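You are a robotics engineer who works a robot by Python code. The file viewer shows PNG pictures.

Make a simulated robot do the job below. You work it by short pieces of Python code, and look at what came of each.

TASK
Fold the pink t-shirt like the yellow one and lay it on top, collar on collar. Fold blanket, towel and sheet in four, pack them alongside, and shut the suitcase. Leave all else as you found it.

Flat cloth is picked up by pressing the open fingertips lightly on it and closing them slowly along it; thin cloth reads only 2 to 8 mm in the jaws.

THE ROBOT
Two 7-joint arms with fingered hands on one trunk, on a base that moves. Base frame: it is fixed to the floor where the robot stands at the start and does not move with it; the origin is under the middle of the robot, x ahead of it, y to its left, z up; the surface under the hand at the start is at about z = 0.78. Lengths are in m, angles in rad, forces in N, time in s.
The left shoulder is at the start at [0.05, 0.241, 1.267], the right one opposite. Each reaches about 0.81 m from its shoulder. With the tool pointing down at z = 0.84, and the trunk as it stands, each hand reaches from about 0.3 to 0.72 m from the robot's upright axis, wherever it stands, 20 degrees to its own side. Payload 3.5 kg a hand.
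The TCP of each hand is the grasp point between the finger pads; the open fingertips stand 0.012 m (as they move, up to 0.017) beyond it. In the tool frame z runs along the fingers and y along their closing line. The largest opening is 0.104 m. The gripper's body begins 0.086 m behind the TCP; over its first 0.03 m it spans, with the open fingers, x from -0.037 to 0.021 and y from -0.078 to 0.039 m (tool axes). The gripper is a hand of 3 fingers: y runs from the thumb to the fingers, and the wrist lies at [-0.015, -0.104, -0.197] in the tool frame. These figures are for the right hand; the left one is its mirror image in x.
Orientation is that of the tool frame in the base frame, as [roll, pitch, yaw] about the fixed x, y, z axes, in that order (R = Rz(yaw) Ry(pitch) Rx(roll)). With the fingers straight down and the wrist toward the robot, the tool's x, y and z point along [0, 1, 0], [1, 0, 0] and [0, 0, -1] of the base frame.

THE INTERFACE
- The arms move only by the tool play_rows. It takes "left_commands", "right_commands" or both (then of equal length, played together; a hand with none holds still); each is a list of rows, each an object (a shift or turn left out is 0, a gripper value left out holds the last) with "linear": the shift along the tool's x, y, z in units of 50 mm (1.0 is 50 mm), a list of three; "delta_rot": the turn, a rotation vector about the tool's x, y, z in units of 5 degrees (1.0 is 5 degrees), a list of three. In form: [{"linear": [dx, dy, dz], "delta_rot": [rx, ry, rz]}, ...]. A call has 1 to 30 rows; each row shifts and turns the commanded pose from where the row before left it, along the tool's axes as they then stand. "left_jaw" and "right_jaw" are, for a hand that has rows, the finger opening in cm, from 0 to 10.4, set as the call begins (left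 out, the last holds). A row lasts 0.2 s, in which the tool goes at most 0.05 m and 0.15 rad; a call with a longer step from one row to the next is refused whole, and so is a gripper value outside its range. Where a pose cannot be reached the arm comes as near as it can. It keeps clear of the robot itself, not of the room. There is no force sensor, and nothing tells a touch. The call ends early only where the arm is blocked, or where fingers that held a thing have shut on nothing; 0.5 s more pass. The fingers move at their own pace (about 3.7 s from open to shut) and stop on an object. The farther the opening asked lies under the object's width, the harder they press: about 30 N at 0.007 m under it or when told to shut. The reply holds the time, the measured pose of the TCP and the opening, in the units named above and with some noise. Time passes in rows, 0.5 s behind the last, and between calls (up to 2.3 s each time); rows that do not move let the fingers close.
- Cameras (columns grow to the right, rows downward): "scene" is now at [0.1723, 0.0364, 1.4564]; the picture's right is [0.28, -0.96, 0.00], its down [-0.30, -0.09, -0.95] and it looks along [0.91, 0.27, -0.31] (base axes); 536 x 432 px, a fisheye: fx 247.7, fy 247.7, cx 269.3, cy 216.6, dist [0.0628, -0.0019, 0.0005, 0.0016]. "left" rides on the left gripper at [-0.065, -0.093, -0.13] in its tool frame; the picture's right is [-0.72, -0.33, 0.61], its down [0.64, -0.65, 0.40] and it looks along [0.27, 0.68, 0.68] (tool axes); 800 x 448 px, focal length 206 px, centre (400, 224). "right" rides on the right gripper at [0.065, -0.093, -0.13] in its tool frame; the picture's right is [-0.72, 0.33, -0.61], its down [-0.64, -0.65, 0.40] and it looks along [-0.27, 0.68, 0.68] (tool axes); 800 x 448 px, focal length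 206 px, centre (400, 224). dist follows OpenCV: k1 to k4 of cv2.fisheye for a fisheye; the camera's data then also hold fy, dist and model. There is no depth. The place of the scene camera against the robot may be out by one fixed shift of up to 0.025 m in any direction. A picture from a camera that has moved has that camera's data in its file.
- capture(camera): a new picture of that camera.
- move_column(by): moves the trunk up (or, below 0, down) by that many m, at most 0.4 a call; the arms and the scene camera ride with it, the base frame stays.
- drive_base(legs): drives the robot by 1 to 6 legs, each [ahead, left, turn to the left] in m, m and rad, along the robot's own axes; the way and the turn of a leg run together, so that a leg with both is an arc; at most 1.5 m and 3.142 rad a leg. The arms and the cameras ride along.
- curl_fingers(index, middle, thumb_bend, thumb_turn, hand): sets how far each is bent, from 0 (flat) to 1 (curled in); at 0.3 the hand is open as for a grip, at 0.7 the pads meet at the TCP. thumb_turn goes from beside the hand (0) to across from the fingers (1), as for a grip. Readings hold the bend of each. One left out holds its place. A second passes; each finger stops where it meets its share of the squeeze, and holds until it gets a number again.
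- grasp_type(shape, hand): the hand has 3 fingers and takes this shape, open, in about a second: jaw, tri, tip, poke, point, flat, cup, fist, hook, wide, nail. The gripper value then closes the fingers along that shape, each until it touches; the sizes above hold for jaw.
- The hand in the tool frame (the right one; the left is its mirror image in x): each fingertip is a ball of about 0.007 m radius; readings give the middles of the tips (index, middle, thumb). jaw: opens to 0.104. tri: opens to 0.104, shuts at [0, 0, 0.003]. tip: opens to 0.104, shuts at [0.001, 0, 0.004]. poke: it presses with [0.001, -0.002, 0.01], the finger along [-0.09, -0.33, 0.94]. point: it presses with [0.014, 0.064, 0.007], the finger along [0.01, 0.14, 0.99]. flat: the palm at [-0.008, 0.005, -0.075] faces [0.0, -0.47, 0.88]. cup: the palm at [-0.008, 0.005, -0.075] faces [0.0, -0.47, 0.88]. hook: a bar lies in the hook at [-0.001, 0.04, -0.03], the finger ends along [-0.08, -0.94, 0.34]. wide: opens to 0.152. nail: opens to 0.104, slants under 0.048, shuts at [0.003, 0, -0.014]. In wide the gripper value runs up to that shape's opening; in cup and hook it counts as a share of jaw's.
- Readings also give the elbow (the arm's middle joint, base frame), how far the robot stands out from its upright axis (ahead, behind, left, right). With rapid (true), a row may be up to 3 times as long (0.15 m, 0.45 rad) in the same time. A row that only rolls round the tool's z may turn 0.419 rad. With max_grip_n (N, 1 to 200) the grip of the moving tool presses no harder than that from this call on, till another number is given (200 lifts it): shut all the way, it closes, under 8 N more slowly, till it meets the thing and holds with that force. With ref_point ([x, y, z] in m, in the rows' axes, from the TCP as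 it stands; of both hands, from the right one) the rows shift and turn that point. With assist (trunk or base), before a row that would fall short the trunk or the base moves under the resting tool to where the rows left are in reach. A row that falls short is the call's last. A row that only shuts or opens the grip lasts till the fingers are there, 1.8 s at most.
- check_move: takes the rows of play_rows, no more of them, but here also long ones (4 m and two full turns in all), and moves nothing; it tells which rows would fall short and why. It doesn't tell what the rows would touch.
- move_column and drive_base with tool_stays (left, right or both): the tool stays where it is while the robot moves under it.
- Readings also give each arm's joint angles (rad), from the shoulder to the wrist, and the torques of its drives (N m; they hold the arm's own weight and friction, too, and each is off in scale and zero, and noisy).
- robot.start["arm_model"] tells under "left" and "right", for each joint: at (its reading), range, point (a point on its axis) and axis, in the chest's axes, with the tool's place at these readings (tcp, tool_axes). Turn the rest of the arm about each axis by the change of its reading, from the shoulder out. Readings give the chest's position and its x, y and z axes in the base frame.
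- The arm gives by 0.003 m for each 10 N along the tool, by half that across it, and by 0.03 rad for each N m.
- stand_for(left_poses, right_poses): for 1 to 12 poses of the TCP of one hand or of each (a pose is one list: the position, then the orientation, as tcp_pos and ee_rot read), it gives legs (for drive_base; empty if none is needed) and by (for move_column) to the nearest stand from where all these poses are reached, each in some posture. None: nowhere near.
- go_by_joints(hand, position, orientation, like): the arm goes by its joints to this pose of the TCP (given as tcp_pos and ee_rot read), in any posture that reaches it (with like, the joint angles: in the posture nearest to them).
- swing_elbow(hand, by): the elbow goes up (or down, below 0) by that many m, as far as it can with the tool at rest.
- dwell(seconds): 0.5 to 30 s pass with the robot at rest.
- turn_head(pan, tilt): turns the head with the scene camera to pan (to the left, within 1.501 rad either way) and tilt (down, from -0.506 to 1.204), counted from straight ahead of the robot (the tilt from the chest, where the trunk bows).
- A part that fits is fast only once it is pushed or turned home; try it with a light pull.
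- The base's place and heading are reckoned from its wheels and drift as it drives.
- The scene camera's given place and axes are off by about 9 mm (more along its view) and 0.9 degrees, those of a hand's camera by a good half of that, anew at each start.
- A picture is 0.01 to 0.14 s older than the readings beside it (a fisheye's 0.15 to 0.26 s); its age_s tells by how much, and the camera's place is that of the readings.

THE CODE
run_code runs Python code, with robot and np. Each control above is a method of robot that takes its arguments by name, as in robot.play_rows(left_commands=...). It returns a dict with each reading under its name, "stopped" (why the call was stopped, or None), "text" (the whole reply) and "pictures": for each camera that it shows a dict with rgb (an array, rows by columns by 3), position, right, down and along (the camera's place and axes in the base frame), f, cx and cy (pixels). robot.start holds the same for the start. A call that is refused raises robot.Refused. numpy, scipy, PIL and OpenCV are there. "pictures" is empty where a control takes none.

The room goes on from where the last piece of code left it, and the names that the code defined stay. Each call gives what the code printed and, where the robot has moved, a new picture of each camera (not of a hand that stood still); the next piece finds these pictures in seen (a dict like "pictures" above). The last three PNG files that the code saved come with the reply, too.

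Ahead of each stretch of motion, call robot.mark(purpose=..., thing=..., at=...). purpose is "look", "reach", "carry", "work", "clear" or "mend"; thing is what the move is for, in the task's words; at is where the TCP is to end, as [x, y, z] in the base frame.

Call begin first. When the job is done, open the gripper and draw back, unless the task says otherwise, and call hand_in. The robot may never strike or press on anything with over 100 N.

Request:
begin()

```text
The code runs in /workdir/runs/start0.
time_s: 0.0
left_tcp_pos: [0.5027, 0.2629, 1.1136]
left_ee_rot: [3.142, 0.0, 1.571]
left_grip_width: 0.1037
left_shape: jaw
left_bend: [0.3, 0.3, 0.3, 0.97]
left_fingertips: [[-0.0059, 0.0576, 0.0032], [0.0114, 0.059, 0.0037], [0.0008, -0.0587, 0.0016]]
left_joint angles: [1.126, 0.906, -0.745, 2.039, 0.923, -1.642, 0.819]
left_joint torques: [10.72, 2.31, 4.94, -0.19, -0.51, 0.49, 0.11]
left_elbow: [0.234, 0.466, 1.184]
right_tcp_pos: [0.5119, -0.245, 1.1157]
right_ee_rot: [-3.142, 0.0, 1.569]
right_grip_width: 0.1037
right_shape: jaw
right_bend: [0.3, 0.3, 0.3, 0.97]
right_fingertips: [[0.0062, 0.0583, 0.0037], [-0.0109, 0.0591, 0.0039], [0.0002, -0.0591, 0.0015]]
right_joint angles: [1.232, 0.881, -0.874, 2.004, -2.208, 1.616, -2.265]
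right_joint torques: [10.13, 1.43, 4.8, 1.77, -0.45, -0.34, 0.13]
right_elbow: [0.248, -0.459, 1.199]
trunk travel left (down, up): [-0.363, 0.391]
robot x, y, heading: [0.0015, 0.0009, 0.0]
stands out: [0.59, 0.24, 0.54, 0.53]
chest position: [0.0297, 0.0, 1.2689]
chest axes: [[0.9966, 0.0, -0.0825], [0.0, 1.0, 0.0], [0.0825, 0.0, 0.9966]]
head pan, tilt: [0.284, 0.319]
at 0 s; pictures: scene, right, left
```

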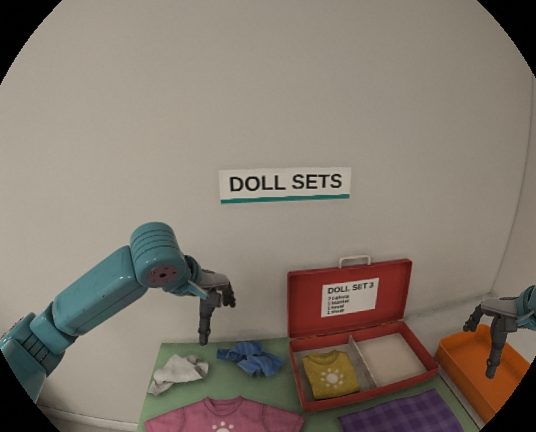

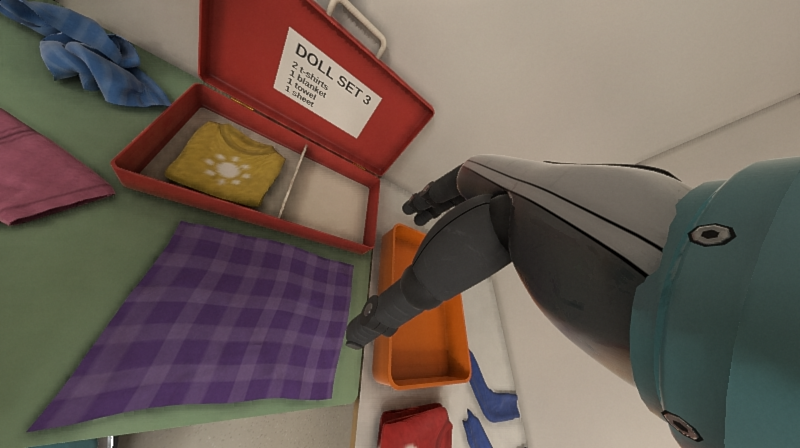

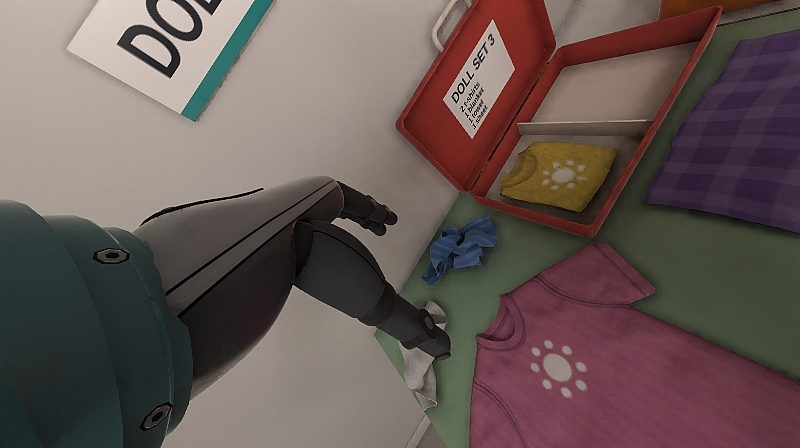

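```python
print(robot.start.keys())
for k,v in robot.start['pictures'].items():
    print(k,{a:b for a,b in v.items() if a!='rgb'})
print(robot.start['arm_model'])
robot.mark(purpose="look", thing="table with the clothes and suitcase", at=[0.5,0.26,1.11])
r=robot.turn_head(pan=0.0,tilt=0.95)
print(r['text'])
```

```text
dict_keys(['stopped', 'text', 'time_s', 'left_tcp_pos', 'left_ee_rot', 'left_grip_width', 'left_shape', 'left_bend', 'left_fingertips', 'left_joint angles', 'left_joint torques', 'left_elbow', 'right_tcp_pos', 'right_ee_rot', 'right_grip_width', 'right_shape', 'right_bend', 'right_fingertips', 'right_joint angles', 'right_joint torques', 'right_elbow', 'trunk travel left (down, up)', 'robot x, y, heading', 'stands out', 'chest position', 'chest axes', 'head pan, tilt', 'pictures', 'arm_model'])
scene {'position': array([0.1723, 0.0364, 1.4564]), 'right': array([ 0.2814, -0.9596,  0.    ]), 'down': array([-0.3007, -0.0882, -0.9496]), 'along': array([ 0.9113,  0.2672, -0.3133]), 'f': 247.7, 'cx': 269.3, 'cy': 216.6, 'fy': 247.7, 'dist': array([ 0.0628, -0.0019,  0.0005,  0.0016]), 'model': 'fisheye', 'age_s': 0.202}
right {'position': array([ 0.4191, -0.1794,  1.246 ]), 'right': array([ 0.3262, -0.7195,  0.613 ]), 'down': array([-0.6538, -0.6401, -0.4034]), 'along': array([ 0.6826, -0.2693, -0.6793]), 'f': 205.6, 'cx': 400.0, 'cy': 224.0, 'age_s': 0.048}
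left {'position': array([0.409 , 0.1986, 1.2428]), 'right': array([-0.3256, -0.7193, -0.6136]), 'down': array([-0.6535,  0.6402, -0.4037]), 'along': array([ 0.6833,  0.2695, -0.6785]), 'f': 205.6, 'cx': 400.0, 'cy': 224.0, 'age_s': 0.041}
{'left': {'at': [1.12521, 0.90617, -0.74473, 2.03872, 0.92345, -1.64218, 0.81821], 'range': [[-1.15192, 2.96706], [-0.40143, 2.56563], [-2.56563, 2.56563], [0.03491, 2.51327], [-2.86234, 2.86234], [-2.00713, 2.00713], [-3.00197, 3.00197]], 'point': [[0.02, 0.1735, 0.0], [0.02, 0.2405, 0.0], [0.0704, 0.3117, -0.024], [0.2108, 0.4659, -0.0677], [0.2765, 0.4158, -0.0238], [0.3639, 0.278, 0.0722], [0.4005, 0.278, 0.0311]], 'axis': [[0.0, -1.0, 0.0], [0.4309, 0.0, 0.9024], [-0.5566, -0.7871, 0.2658], [0.2301, -0.4535, -0.861], [-0.4615, 0.7281, -0.5068], [-0.5447, -0.6835, -0.4859], [-0.6655, -0.0003, 0.7464]], 'slides': [False, False, False, False, False, False, False], 'tcp': [0.4842, 0.2629, -0.1158], 'tool_axes': [[-0.0002, 1.0, 0.0002], [0.9966, 0.0002, 0.0823], [0.0823, 0.0003, -0.9966]]}, 'right': {'at': [1.23185, 0.88069, -0.87441, 2.00364, -2.20749, 1.61687, -2.26526], 'range': [[-1.15192, 2.96706], [-0.40143, 2.56563], [-2.56563, 2.56563], [0.03491, 2.51327], [-2.86234, 2.86234], [-2.00713, 2.00713], [-3.00197, 3.00197]], 'point': [[0.02, -0.1735, 0.0], [0.02, -0.2405, 0.0], [0.0743, -0.3103, -0.0192], [0.2232, -0.4591, -0.0521], [0.2881, -0.405, -0.0118], [0.373, -0.2598, 0.0752], [0.4096, -0.2599, 0.0341]], 'axis': [[0.0, -1.0, 0.0], [-0.3325, 0.0, -0.9431], [0.6004, -0.7712, -0.2117], [-0.2114, -0.4084, 0.888], [0.4483, 0.7668, 0.4594], [-0.5726, 0.641, -0.5111], [0.6651, -0.0014, -0.7468]], 'slides': [False, False, False, False, False, False, False], 'tcp': [0.4932, -0.245, -0.1129], 'tool_axes': [[0.0019, 1.0, -0.0002], [0.9967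, -0.0018, 0.0817], [0.0817, -0.0003, -0.9967]]}}
time_s: 1.4
left_tcp_pos: [0.5027, 0.2629, 1.1136]
left_ee_rot: [3.142, 0.0, 1.571]
left_grip_width: 0.1037
left_shape: jaw
left_bend: [0.3, 0.3, 0.3, 0.97]
left_fingertips: [[-0.0059, 0.0576, 0.0032], [0.0114, 0.059, 0.0037], [0.0008, -0.0587, 0.0016]]
left_joint angles: [1.126, 0.906, -0.745, 2.039, 0.923, -1.642, 0.819]
left_joint torques: [10.8, 2.35, 4.96, -0.17, -0.51, 0.51, 0.11]
left_elbow: [0.234, 0.466, 1.184]
right_tcp_pos: [0.5119, -0.245, 1.1157]
right_ee_rot: [-3.142, 0.0, 1.569]
right_grip_width: 0.1037
right_shape: jaw
right_bend: [0.3, 0.3, 0.3, 0.97]
right_fingertips: [[0.0062, 0.0583, 0.0037], [-0.0109, 0.0591, 0.0039], [0.0002, -0.0591, 0.0015]]
right_joint angles: [1.232, 0.881, -0.874, 2.004, -2.208, 1.616, -2.265]
right_joint torques: [10.37, 1.95, 4.91, 1.48, -0.43, -0.33, 0.2]
right_elbow: [0.248, -0.459, 1.199]
trunk travel left (down, up): [-0.363, 0.391]
robot x, y, heading: [0.0015, 0.0009, 0.0]
stands out: [0.59, 0.24, 0.54, 0.54]
chest position: [0.0297, 0.0, 1.2689]
chest axes: [[0.9966, 0.0, -0.0825], [0.0, 1.0, 0.0], [0.0825, 0.0, 0.9966]]
head pan, tilt: [-0.002, 0.948]
at 1 s; pictures: scene
```

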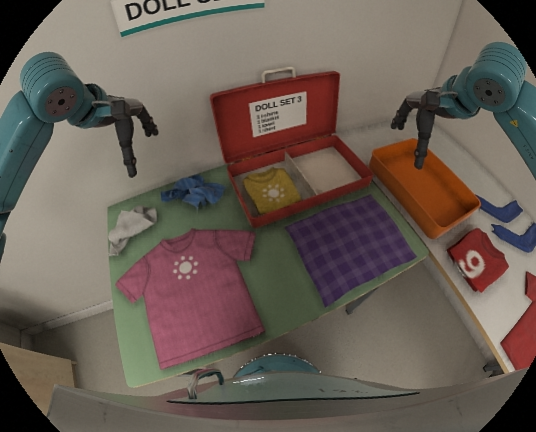

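```python
import cv2, numpy as np
from PIL import Image
from scipy.spatial.transform import Rotation as Rot
def proj(cam,P):
    P=np.asarray(P,float); d=P-cam['position']
    x=d@cam['right']; y=d@cam['down']; z=d@cam['along']
    if cam.get('model')=='fisheye':
        r=np.hypot(x,y)+1e-12; th=np.arctan2(r,z); k=cam['dist']
        thd=th*(1+k[0]*th**2+k[1]*th**4+k[2]*th**6+k[3]*th**8)
        return np.stack([cam['cx']+cam['f']*thd*x/r, cam['cy']+cam.get('fy',cam['f'])*thd*y/r],-1)
    z=np.where(z>1e-3,z,np.nan)
    return np.stack([cam['cx']+cam['f']*x/z, cam['cy']+cam['f']*y/z],-1)
def ray(cam,u,v):
    a=(u-cam['cx'])/cam['f']; b=(v-cam['cy'])/cam.get('fy',cam['f'])
    if cam.get('model')=='fisheye':
        thd=np.hypot(a,b)+1e-12; th=thd; k=cam['dist']
        for i in range(20):
            th=thd/(1+k[0]*th**2+k[1]*th**4+k[2]*th**6+k[3]*th**8)
        d=np.sin(th)*(a*cam['right']+b*cam['down'])/thd+np.cos(th)*cam['along']
    else:
        d=a*cam['right']+b*cam['down']+cam['along']
    return d/np.linalg.norm(d)
def onz(cam,u,v,z):
    d=ray(cam,u,v); return cam['position']+d*(z-cam['position'][2])/d[2]
def tri(*obs):
    A=np.zeros((3,3));b=np.zeros(3);rs=[]
    for cam,u,v in obs:
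        d=ray(cam,u,v);M=np.eye(3)-np.outer(d,d);A+=M;b+=M@cam['position'];rs.append((M,cam['position']))
    p=np.linalg.solve(A,b)
    return p,[round(float(np.linalg.norm(M@(p-c))),4) for M,c in rs]
def ortho(cam,z=0.78,xr=(0.1,1.0),yr=(-0.55,0.65),res=0.001,grid=0.05,name=None):
    xs=np.arange(xr[1],xr[0],-res); ys=np.arange(yr[1],yr[0],-res)
    X,Y=np.meshgrid(xs,ys,indexing='ij')
    uv=proj(cam,np.stack([X,Y,np.full_like(X,z)],-1)); uv=np.nan_to_num(uv,nan=-10).astype(np.float32)
    im=cv2.remap(cam['rgb'],uv[...,0],uv[...,1],cv2.INTER_CUBIC)
    im=np.clip(im.astype(float)*1.35,0,255).astype(np.uint8)
    if grid:
        ov=im.copy()
        for x in np.arange(np.ceil(xr[0]/grid)*grid,xr[1],grid):
            i=int(round((xr[1]-x)/res)); cv2.line(ov,(0,i),(im.shape[1],i),(255,255,255),1)
        for y in np.arange(np.ceil(yr[0]/grid)*grid,yr[1],grid):
            j=int(round((yr[1]-y)/res)); cv2.line(ov,(j,0),(j,im.shape[0]),(255,255,255),1)
        im=cv2.addWeighted(ov,0.25,im,0.75,0)
        for x in np.arange(np.ceil(xr[0]/grid)*grid,xr[1],grid):
            i=int(round((xr[1]-x)/res)); cv2.putText(im,'%.2f'%x,(0,i+4),0,0.4,(255,255,0),1)
        for y in np.arange(np.ceil(yr[0]/grid)*grid,yr[1],grid):
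            j=int(round((yr[1]-y)/res)); cv2.putText(im,'%.2f'%y,(j-16,12),0,0.4,(255,255,0),1)
    if name: Image.fromarray(im).save(name)
    return im
def crop(cam,u0,v0,u1,v1,s=4,name='crop.png',gain=1.3):
    im=cam['rgb'][v0:v1,u0:u1]; im=cv2.resize(im,None,fx=s,fy=s,interpolation=cv2.INTER_CUBIC)
    im=np.clip(im*gain,0,255).astype(np.uint8)
    Image.fromarray(im).save(name); return im
S0=seen['scene']; L0=robot.start['pictures']['left']; R0=robot.start['pictures']['right']
print({a:b for a,b in S0.items() if a!='rgb'})
ortho(S0,name='a.png'); ortho(L0,name='b.png'); ortho(R0,name='c.png')
```

```text
{'position': array([ 1.4320e-01, -1.0000e-04,  1.3836e+00]), 'right': array([-0.0012, -1.    ,  0.    ]), 'down': array([-0.812 ,  0.0009, -0.5837]), 'along': array([ 5.837e-01, -7.000e-04, -8.120e-01]), 'f': 247.7, 'cx': 269.3, 'cy': 216.6, 'fy': 247.7, 'dist': array([ 0.0628, -0.0019,  0.0005,  0.0016]), 'model': 'fisheye', 'age_s': 0.192}
at 1 s; pictures: a.png, b.png, c.png
```

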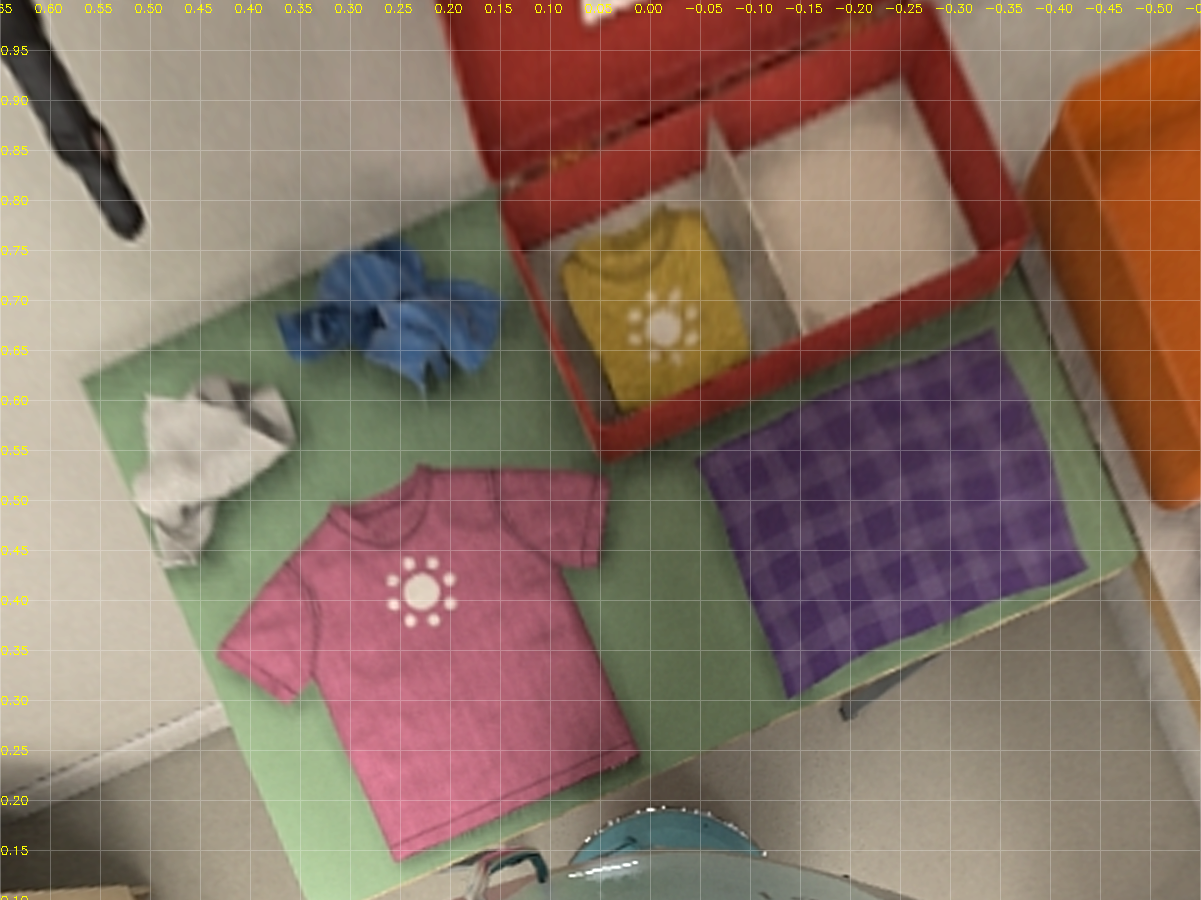

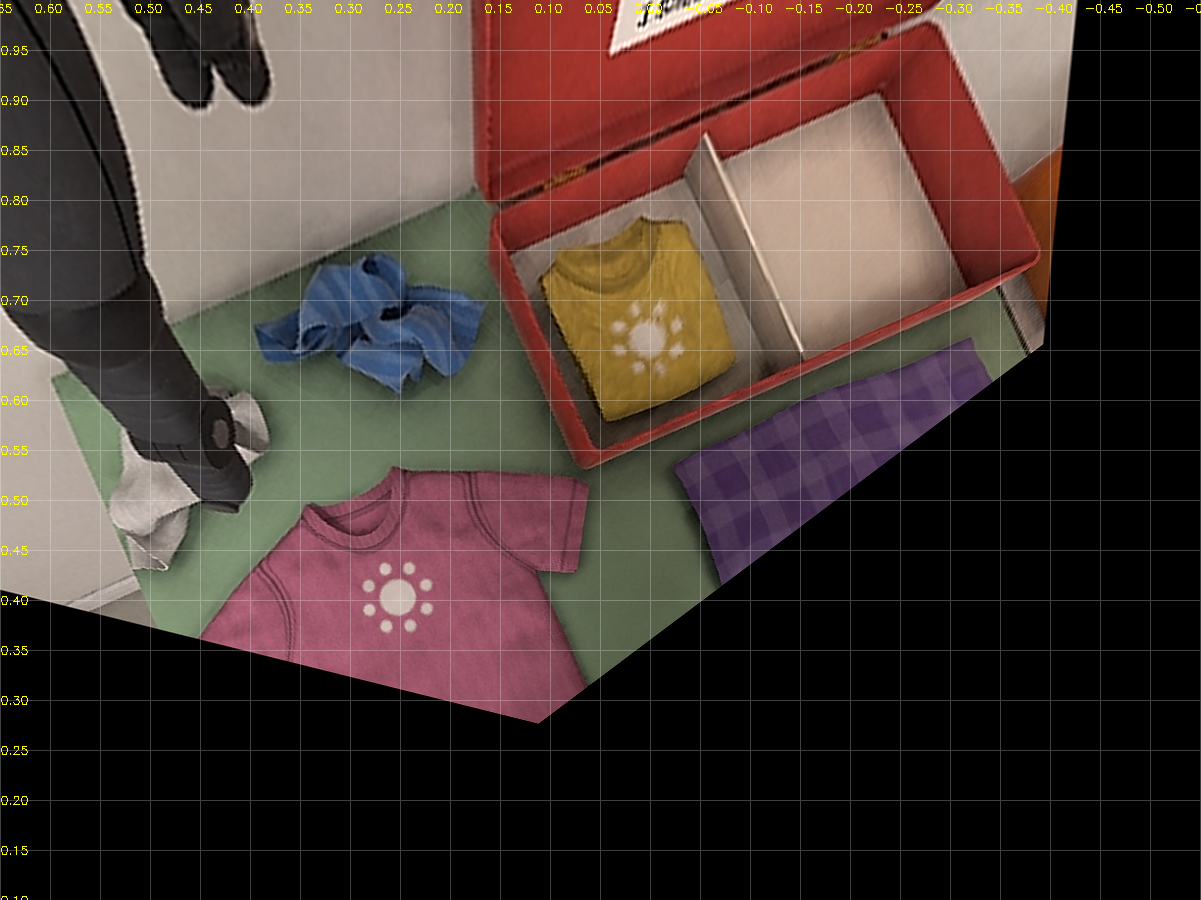

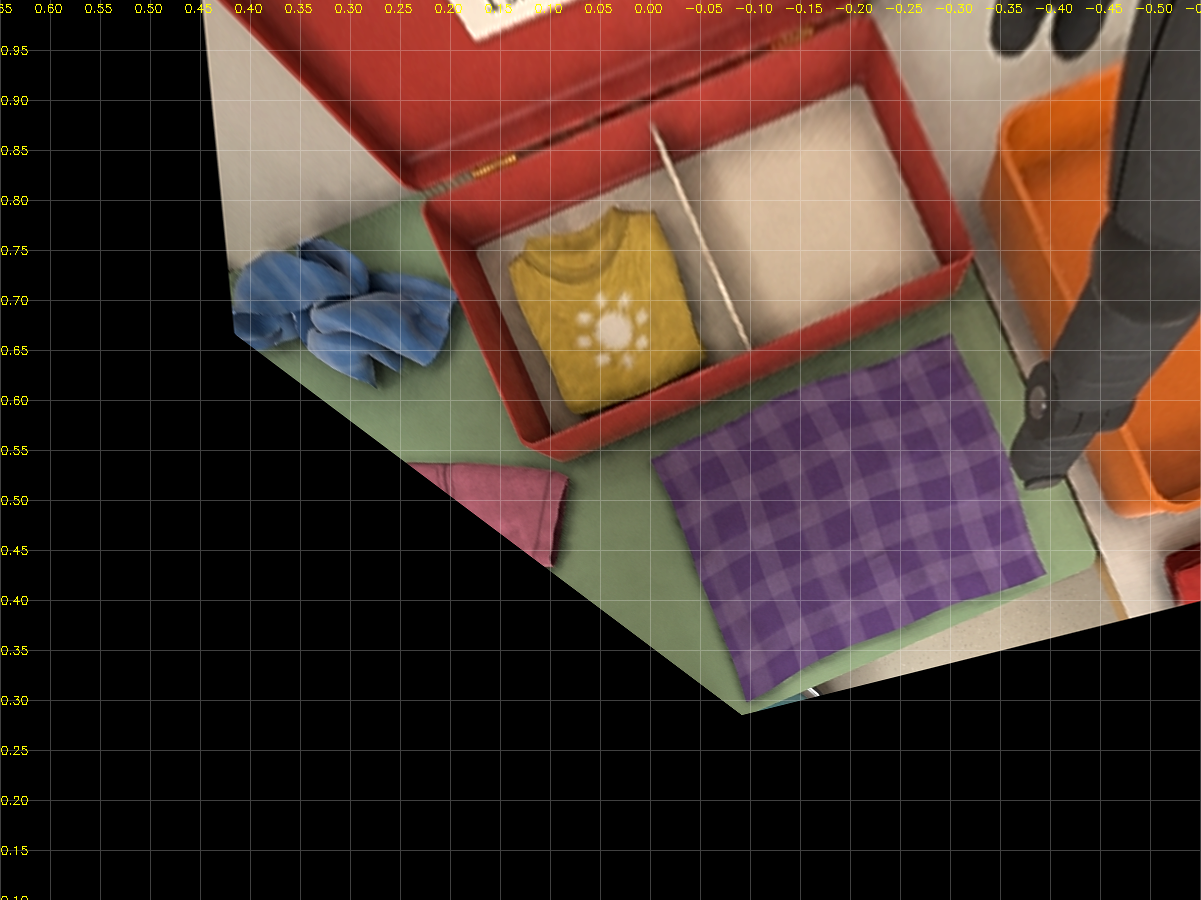

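```python
import time
L1=robot.capture(camera='left')['pictures']['left']; R1=robot.capture(camera='right')['pictures']['right']
crop(L1,400,0,800,300,s=3,name='a.png'); crop(R1,0,0,400,300,s=3,name='b.png'); crop(S0,90,50,440,400,s=3,name='c.png')
```

```text
at 1 s; pictures: a.png, b.png, c.png
```

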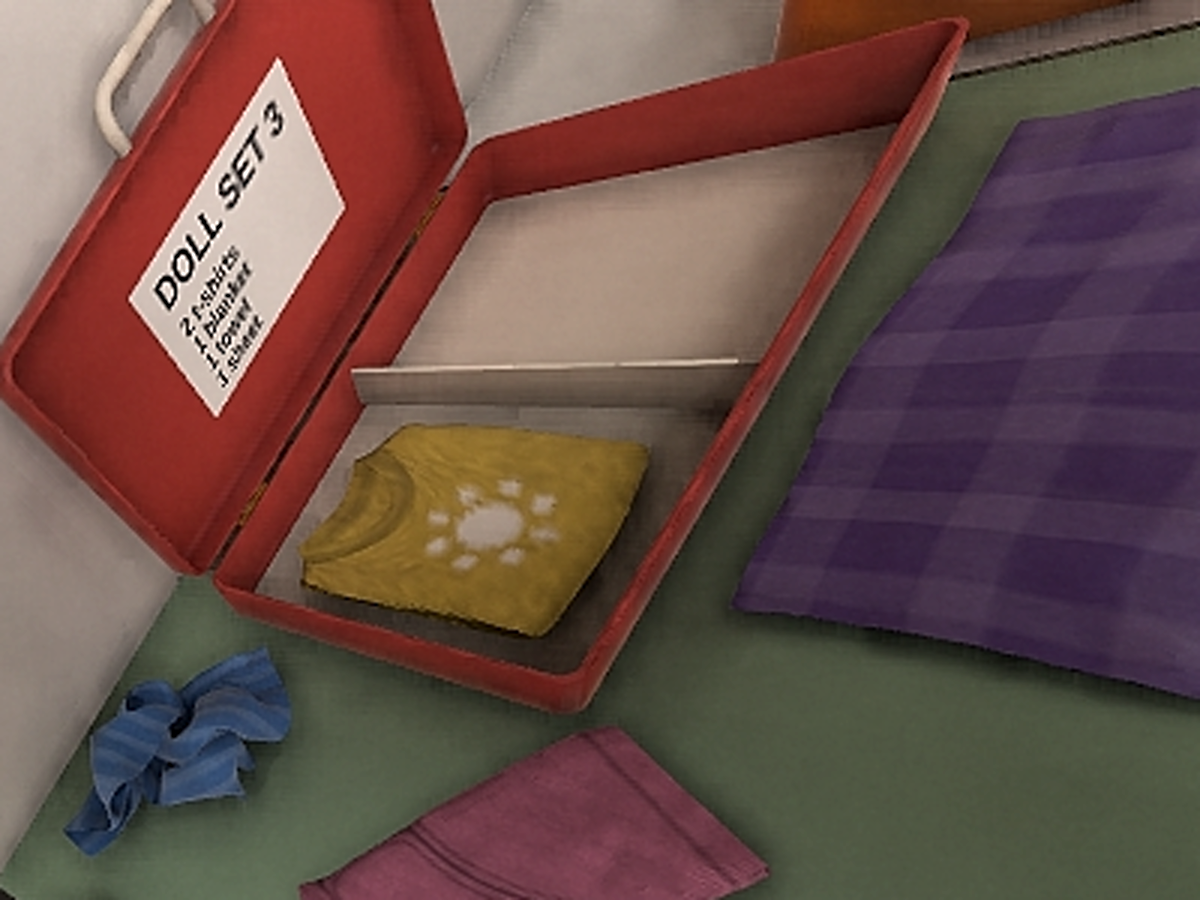

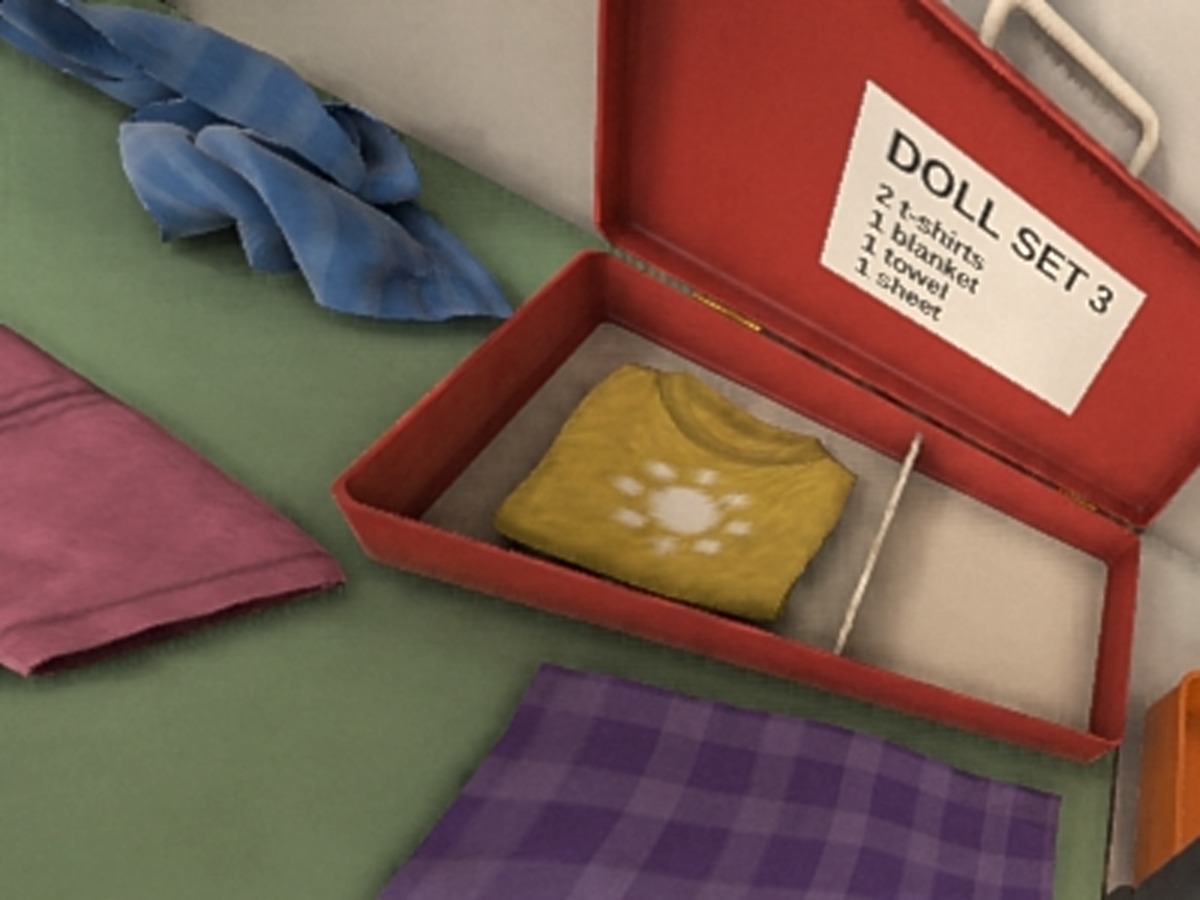

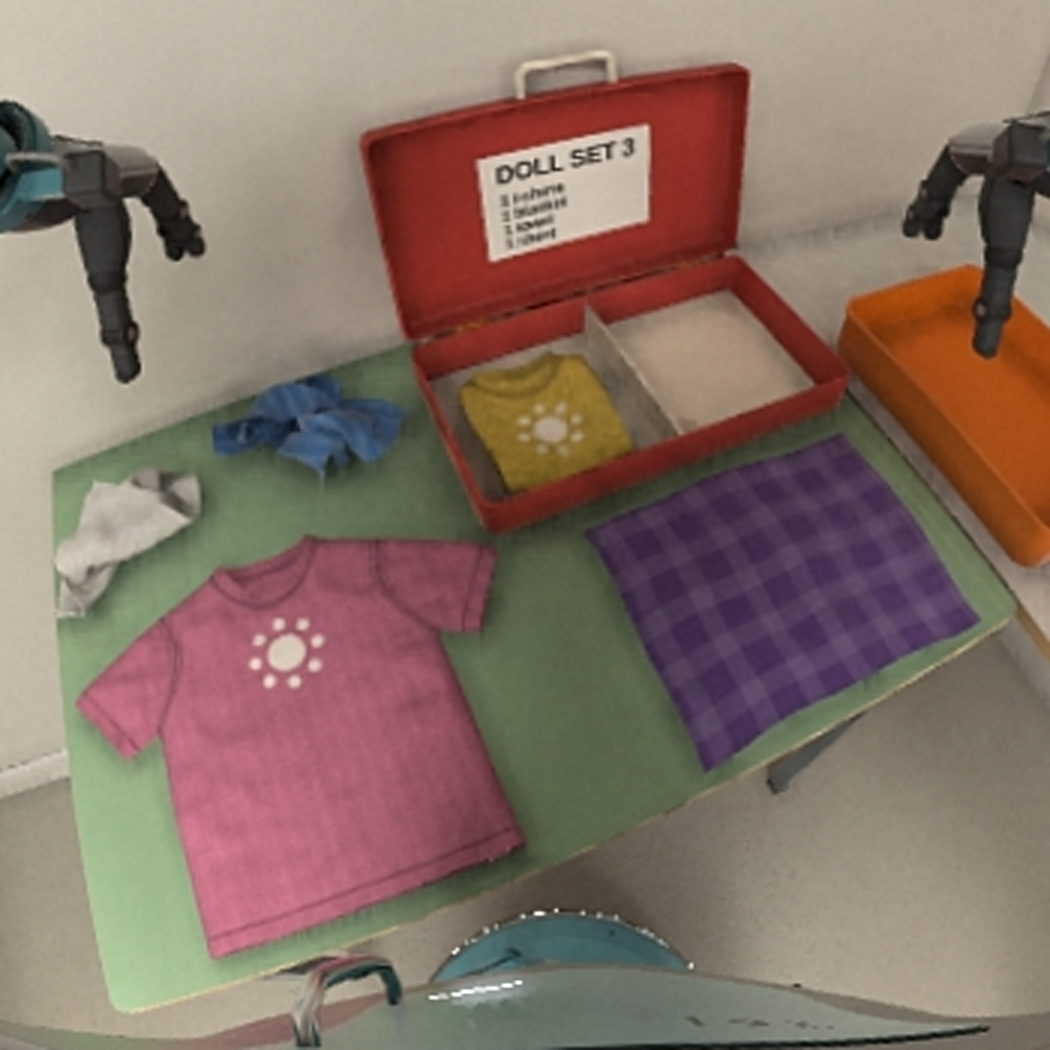

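```python
pts={'bl_fl':((733,607),(542,663),(585,532)),'bl_fr':((1020,121),(1061,797),(843,434)),'sl_t':((617,727),(345,580),(497,547)),'sl_b':((768,872),(27,675),(480,631)),
'ysun':((490,524),(683,508),(549,430)),'lab_tl':((129,298),(868,80),(477,159)),'lab_tr':((278,57),(1146,293),(649,124)),'lab_br':((345,207),(1070,415),(648,222)),'lab_bl':((217,417),(820,262),(490,262)),
'div':((352,371),(920,435),(587,305)),'c_fl':((583,680),(338,490),(487,507)),'c_fr':((962,22),(1120,742),(845,378)),'c_bl':((218,580),(590,253),(413,349)),'c_br':((480,143),(1138,535),(738,255))}
OBS={}
for k,(l,r,s) in pts.items():
    l=(400+l[0]/3-.33,l[1]/3-.33); r=(r[0]/3-.33,r[1]/3-.33); s=(90+s[0]/3-.33,50+s[1]/3-.33)
    OBS[k]=(l,r,s)
    p,e=tri((L1,*l),(R1,*r)); print(k,p.round(4),e,(proj(S0,p)-s).round(1))
def poseR(rd,h): return np.array(rd[h+'_tcp_pos']),Rot.from_euler('xyz',rd[h+'_ee_rot']).as_matrix()
st=robot.start
ims=[]
for h,cam in (('left',L1),('right',R1)):
    p,R=poseR(st,h); T=p+np.array(st[h+'_fingertips'])@R.T
    print(h,T.round(4),proj(cam,T).round(1),proj(S0,T).round(1))
    for c in (cam,S0):
        uv=proj(c,T); m=uv.mean(0).astype(int); w=100 if c is cam else 50; s=6 if c is cam else 12
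        u0,v0=m[0]-w//2-(0),m[1]-w
        if c is cam: u0-=25; ww=150; hh=220; s=4
        else: u0-=5; v0+=15; ww=60; hh=88; s=10
        im=cv2.resize(c['rgb'][v0:v0+hh,u0:u0+ww],None,fx=s,fy=s,interpolation=cv2.INTER_CUBIC); im=np.clip(im*1.6,0,255).astype(np.uint8)
        for q,t in zip(uv,T):
            rad=0.007/np.linalg.norm(t-c['position'])*c['f']*s
            cv2.circle(im,(int((q[0]-u0+.5)*s),int((q[1]-v0+.5)*s)),int(rad),(0,255,0),1)
        ims.append(im)
Image.fromarray(np.hstack([ims[0],ims[2]])).save('a.png');Image.fromarray(np.hstack([ims[1],ims[3]])).save('b.png')
```

```text
bl_fl [ 0.5299 -0.0108  0.806 ] [0.0033, 0.0033] [-11.7  -2.2]
bl_fr [ 0.652  -0.2947  0.8034] [0.0017, 0.0017] [-10.3  -0.9]
sl_t [0.5132 0.0684 0.804 ] [0.0046, 0.0046] [-10.8  -1.8]
sl_b [0.4305 0.0823 0.8056] [0.0027, 0.0027] [-12.2  -3.4]
ysun [0.6435 0.0179 0.8208] [0.0035, 0.0035] [-9.5 -2. ]
lab_tl [0.8293 0.0876 1.0157] [0.0047, 0.0047] [-8.8  0.1]
lab_tr [ 0.9086 -0.0914  1.0162] [0.0043, 0.0043] [-8.9  0.2]
lab_br [ 0.8916 -0.0985  0.9002] [0.0036, 0.0036] [-8.5 -0.2]
lab_bl [0.812  0.0806 0.9013] [0.0049, 0.0049] [-8.7 -0.6]
div [ 0.8146 -0.0247  0.8366] [0.0038, 0.0038] [-9.1 -0.4]
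c_fl [0.5284 0.0748 0.8558] [0.0061, 0.0061] [-11.2  -3.8]
c_fr [ 0.6943 -0.3002  0.8497] [0.0031, 0.0031] [-8.5 -1.6]
c_bl [0.7272 0.1608 0.8519] [0.0041, 0.0041] [-8.7 -0.7]
c_br [ 0.8955 -0.2111  0.8511] [0.0036, 0.0036] [-9.3  0.4]
left [[0.5603 0.257  1.1104]
 [0.5617 0.2743 1.1099]
 [0.444  0.2637 1.112 ]] [[390.2 216.1]
 [378.4 226.3]
 [434.8 337.1]] [[146.  130.9]
 [139.1 131.4]
 [121.8 168.9]]
right [[ 0.5702 -0.2389  1.112 ]
 [ 0.571  -0.256   1.1118]
 [ 0.4528 -0.2447  1.1142]] [[409.8 217.5]
 [421.4 227.7]
 [363.9 339.2]] [[383.1 126.6]
 [390.1 127.2]
 [406.1 163.7]]
at 1 s; pictures: a.png, b.png
```

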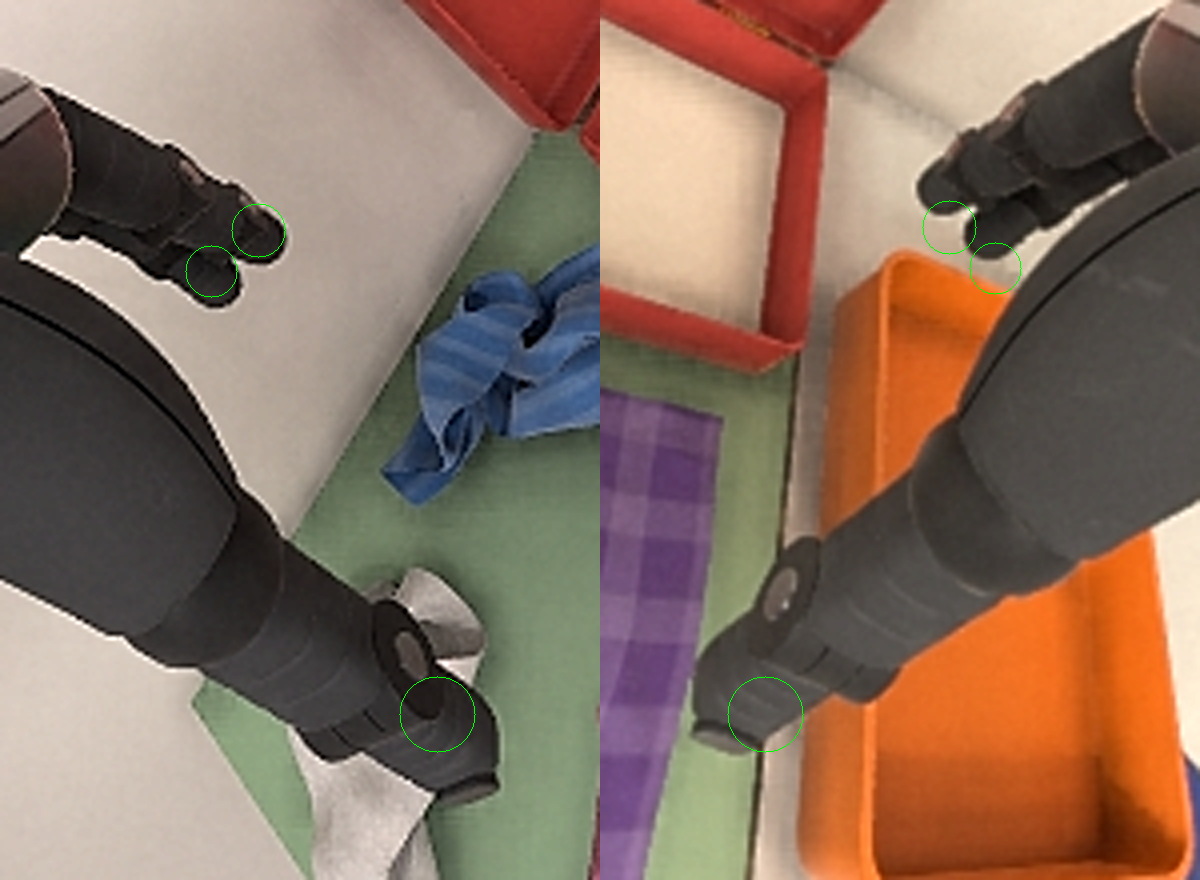

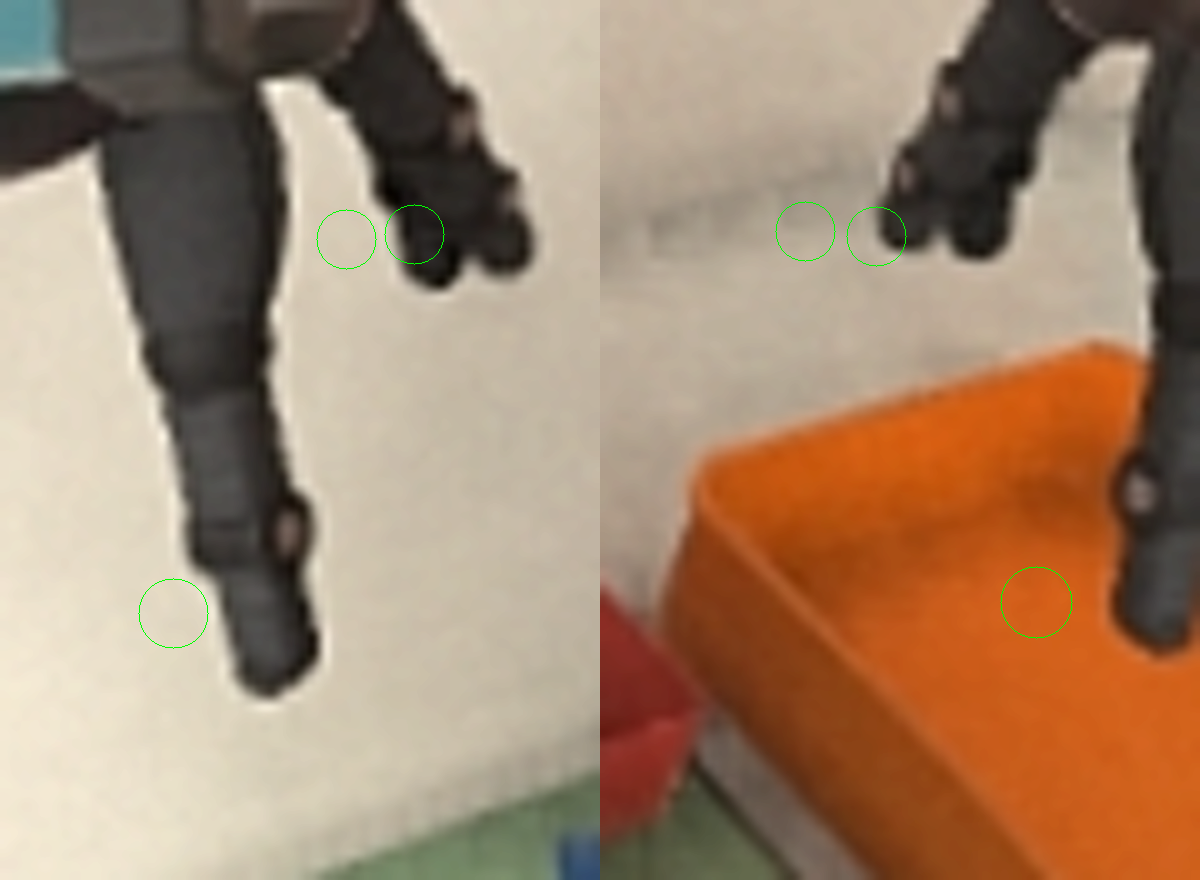

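```python
from scipy.optimize import least_squares
CAL={'scene':np.zeros(6),'left':np.zeros(6),'right':np.zeros(6)}
def fix(cam,name,c=None):
    c=CAL[name] if c is None else c
    A=np.stack([cam['right'],cam['down'],cam['along']],1)
    U,_,Vt=np.linalg.svd(A);A=U@Vt
    B=A@Rot.from_rotvec(c[3:]).as_matrix()
    o=dict(cam); o['position']=cam['position']+A@c[:3]; o['right'],o['down'],o['along']=B.T
    return o
def tips(rd,h):
    p,R=poseR(rd,h); return p+np.array(rd[h+'_fingertips'])@R.T
TL=tips(st,'left');TR=tips(st,'right')
KNOWN=[]  # (camname,cam,P,uv,sigma)
for nm,cam,T,offs,sg in (('left',L1,TL[:2],[(0.3,1.8),(0.5,2.0)],1.0),('right',R1,TR[:2],[(-1.7,-9.5),(-1.5,-8.8)],1.0),
    ('scene',S0,TL,[(8.9,0.9),(8.6,1.8),(10.2,3.0)],0.7),('scene',S0,TR,[(10.2,-1.1),(10.1,-0.8),(11.9,0.2)],0.7)):
    for i,(t,o) in enumerate(zip(T,offs)): KNOWN.append((nm,cam,t,proj(cam,t)+o,sg*(2 if i==2 else 1)))
TRACKS={k:[('left',L1,l),('right',R1,r),('scene',S0,s)] for k,(l,r,s) in OBS.items()}
def BA(TRACKS,KNOWN,same_z=(),verbose=True):
    keys=list(TRACKS); names=['scene','left','right']
    P0=[tri(*[(fix(c,n),*uv) for n,c,uv in TRACKS[k]])[0] for k in keys]
    x0=np.concatenate([CAL[n] for n in names]+P0)
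    def res(x):
        C={n:x[6*i:6*i+6] for i,n in enumerate(names)}; P=x[18:].reshape(-1,3); out=[]; cache={}
        def F(c,n):
            if id(c) not in cache: cache[id(c)]=fix(c,n,C[n])
            return cache[id(c)]
        for k,p in zip(keys,P):
            for n,c,uv in TRACKS[k]: out+=list((proj(F(c,n),p)-uv)/0.7)
        for n,c,p,uv,sg in KNOWN: out+=list((proj(F(c,n),p)-uv)/sg)
        for g in same_z:
            z=np.array([P[keys.index(k)][2] for k in g]); out+=list((z-z.mean())/0.001)
        out+=list(C['scene'][:3]/0.015)+list(C['scene'][3:]/0.012)
        for n in ('left','right'): out+=list(C[n][:3]/0.005)+list(C[n][3:]/0.007)
        return np.array(out)
    s=least_squares(res,x0,loss='soft_l1',x_scale=0.01)
    cov=np.linalg.inv(s.jac.T@s.jac); sd=np.sqrt(np.diag(cov))
    for i,n in enumerate(names):
        CAL[n]=s.x[6*i:6*i+6]
        if verbose: print(n,CAL[n].round(4),sd[6*i:6*i+6].round(4))
    P=dict(zip(keys,s.x[18:].reshape(-1,3)))
    if verbose:
        print('rms',np.sqrt(np.mean(s.fun**2)))
        for i,k in enumerate(keys): print(k,P[k].round(4),sd[18+3*i:21+3*i].round(4))
    return P
P=BA(TRACKS,KNOWN,same_z=[('c_fl','c_fr','c_bl','c_br'),('lab_tl','lab_tr'),('lab_bl','lab_br')])
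```

```text
scene [-0.017  -0.0056  0.0018 -0.0082 -0.0126  0.01  ] [0.0045 0.0029 0.0016 0.0057 0.0066 0.0034]
left [-0.0003 -0.0012 -0.0011  0.0034 -0.001   0.0053] [0.0014 0.0013 0.0035 0.0049 0.0052 0.0033]
right [ 0.0015  0.0091  0.0013 -0.002   0.0003 -0.0037] [0.0014 0.0014 0.0035 0.0056 0.0055 0.0034]
rms 0.627814975293628
bl_fl [ 0.5295 -0.0165  0.7946] [0.0036 0.0012 0.0059]
bl_fr [ 0.6531 -0.3055  0.7932] [0.0054 0.0042 0.0073]
sl_t [0.5131 0.0641 0.7924] [0.0035 0.0014 0.0062]
sl_b [0.4281 0.0791 0.7926] [0.003  0.0015 0.0059]
ysun [0.6452 0.0133 0.8099] [0.0046 0.0012 0.006 ]
lab_tl [0.8321 0.0839 1.0111] [0.0058 0.0016 0.0041]
lab_tr [ 0.9122 -0.0976  1.0112] [0.0068 0.002  0.0041]
lab_br [ 0.8949 -0.1049  0.8935] [0.0071 0.0022 0.0054]
lab_bl [0.8159 0.0769 0.8937] [0.0061 0.0016 0.0053]
div [ 0.8184 -0.0304  0.8279] [0.0065 0.0017 0.0063]
c_fl [0.5282 0.0701 0.8422] [0.0036 0.0015 0.0059]
c_fr [ 0.6942 -0.3088  0.8422] [0.0055 0.0037 0.006 ]
c_bl [0.7309 0.1589 0.8424] [0.0056 0.002  0.0059]
c_br [ 0.9006 -0.2205  0.8424] [0.0077 0.0033 0.006 ]
at 1 s; pictures: none, as the robot has not moved
```

```python
TH=np.radians(23.65)
def t2b(p):
    p=np.asarray(p,float); c,s=np.cos(TH),np.sin(TH); o=p.copy(); o[...,0]=c*p[...,0]-s*p[...,1]; o[...,1]=s*p[...,0]+c*p[...,1]; return o
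def b2t(p):
    p=np.asarray(p,float); c,s=np.cos(TH),np.sin(TH); o=p.copy(); o[...,0]=c*p[...,0]+s*p[...,1]; o[...,1]=-s*p[...,0]+c*p[...,1]; return o
def camT(cam,name):
    o=fix(cam,name)
    for k in ('position','right','down','along'): o[k]=b2t(o[k])
    return o
ortho(camT(S0,'scene'),z=0.787,xr=(0.1,0.95),yr=(-0.75,0.45),name='a.png')
ortho(camT(L1,'left'),z=0.805,xr=(0.45,0.8),yr=(-0.45,-0.05),res=0.0004,name='b.png')
for k in P: print(k,b2t(P[k]).round(3))
crop(robot.start['pictures']['scene'],270,240,460,420,s=6,name='c.png');
```

```text
bl_fl [ 0.478 -0.227  0.795]
bl_fr [ 0.476 -0.542  0.793]
sl_t [ 0.496 -0.147  0.792]
sl_b [ 0.424 -0.099  0.793]
ysun [ 0.596 -0.247  0.81 ]
lab_tl [ 0.796 -0.257  1.011]
lab_tr [ 0.796 -0.455  1.011]
lab_br [ 0.778 -0.455  0.894]
lab_bl [ 0.778 -0.257  0.894]
div [ 0.737 -0.356  0.828]
c_fl [ 0.512 -0.148  0.842]
c_fr [ 0.512 -0.561  0.842]
c_bl [ 0.733 -0.148  0.842]
c_br [ 0.737 -0.563  0.842]
at 1 s; pictures: a.png, b.png, c.png
```

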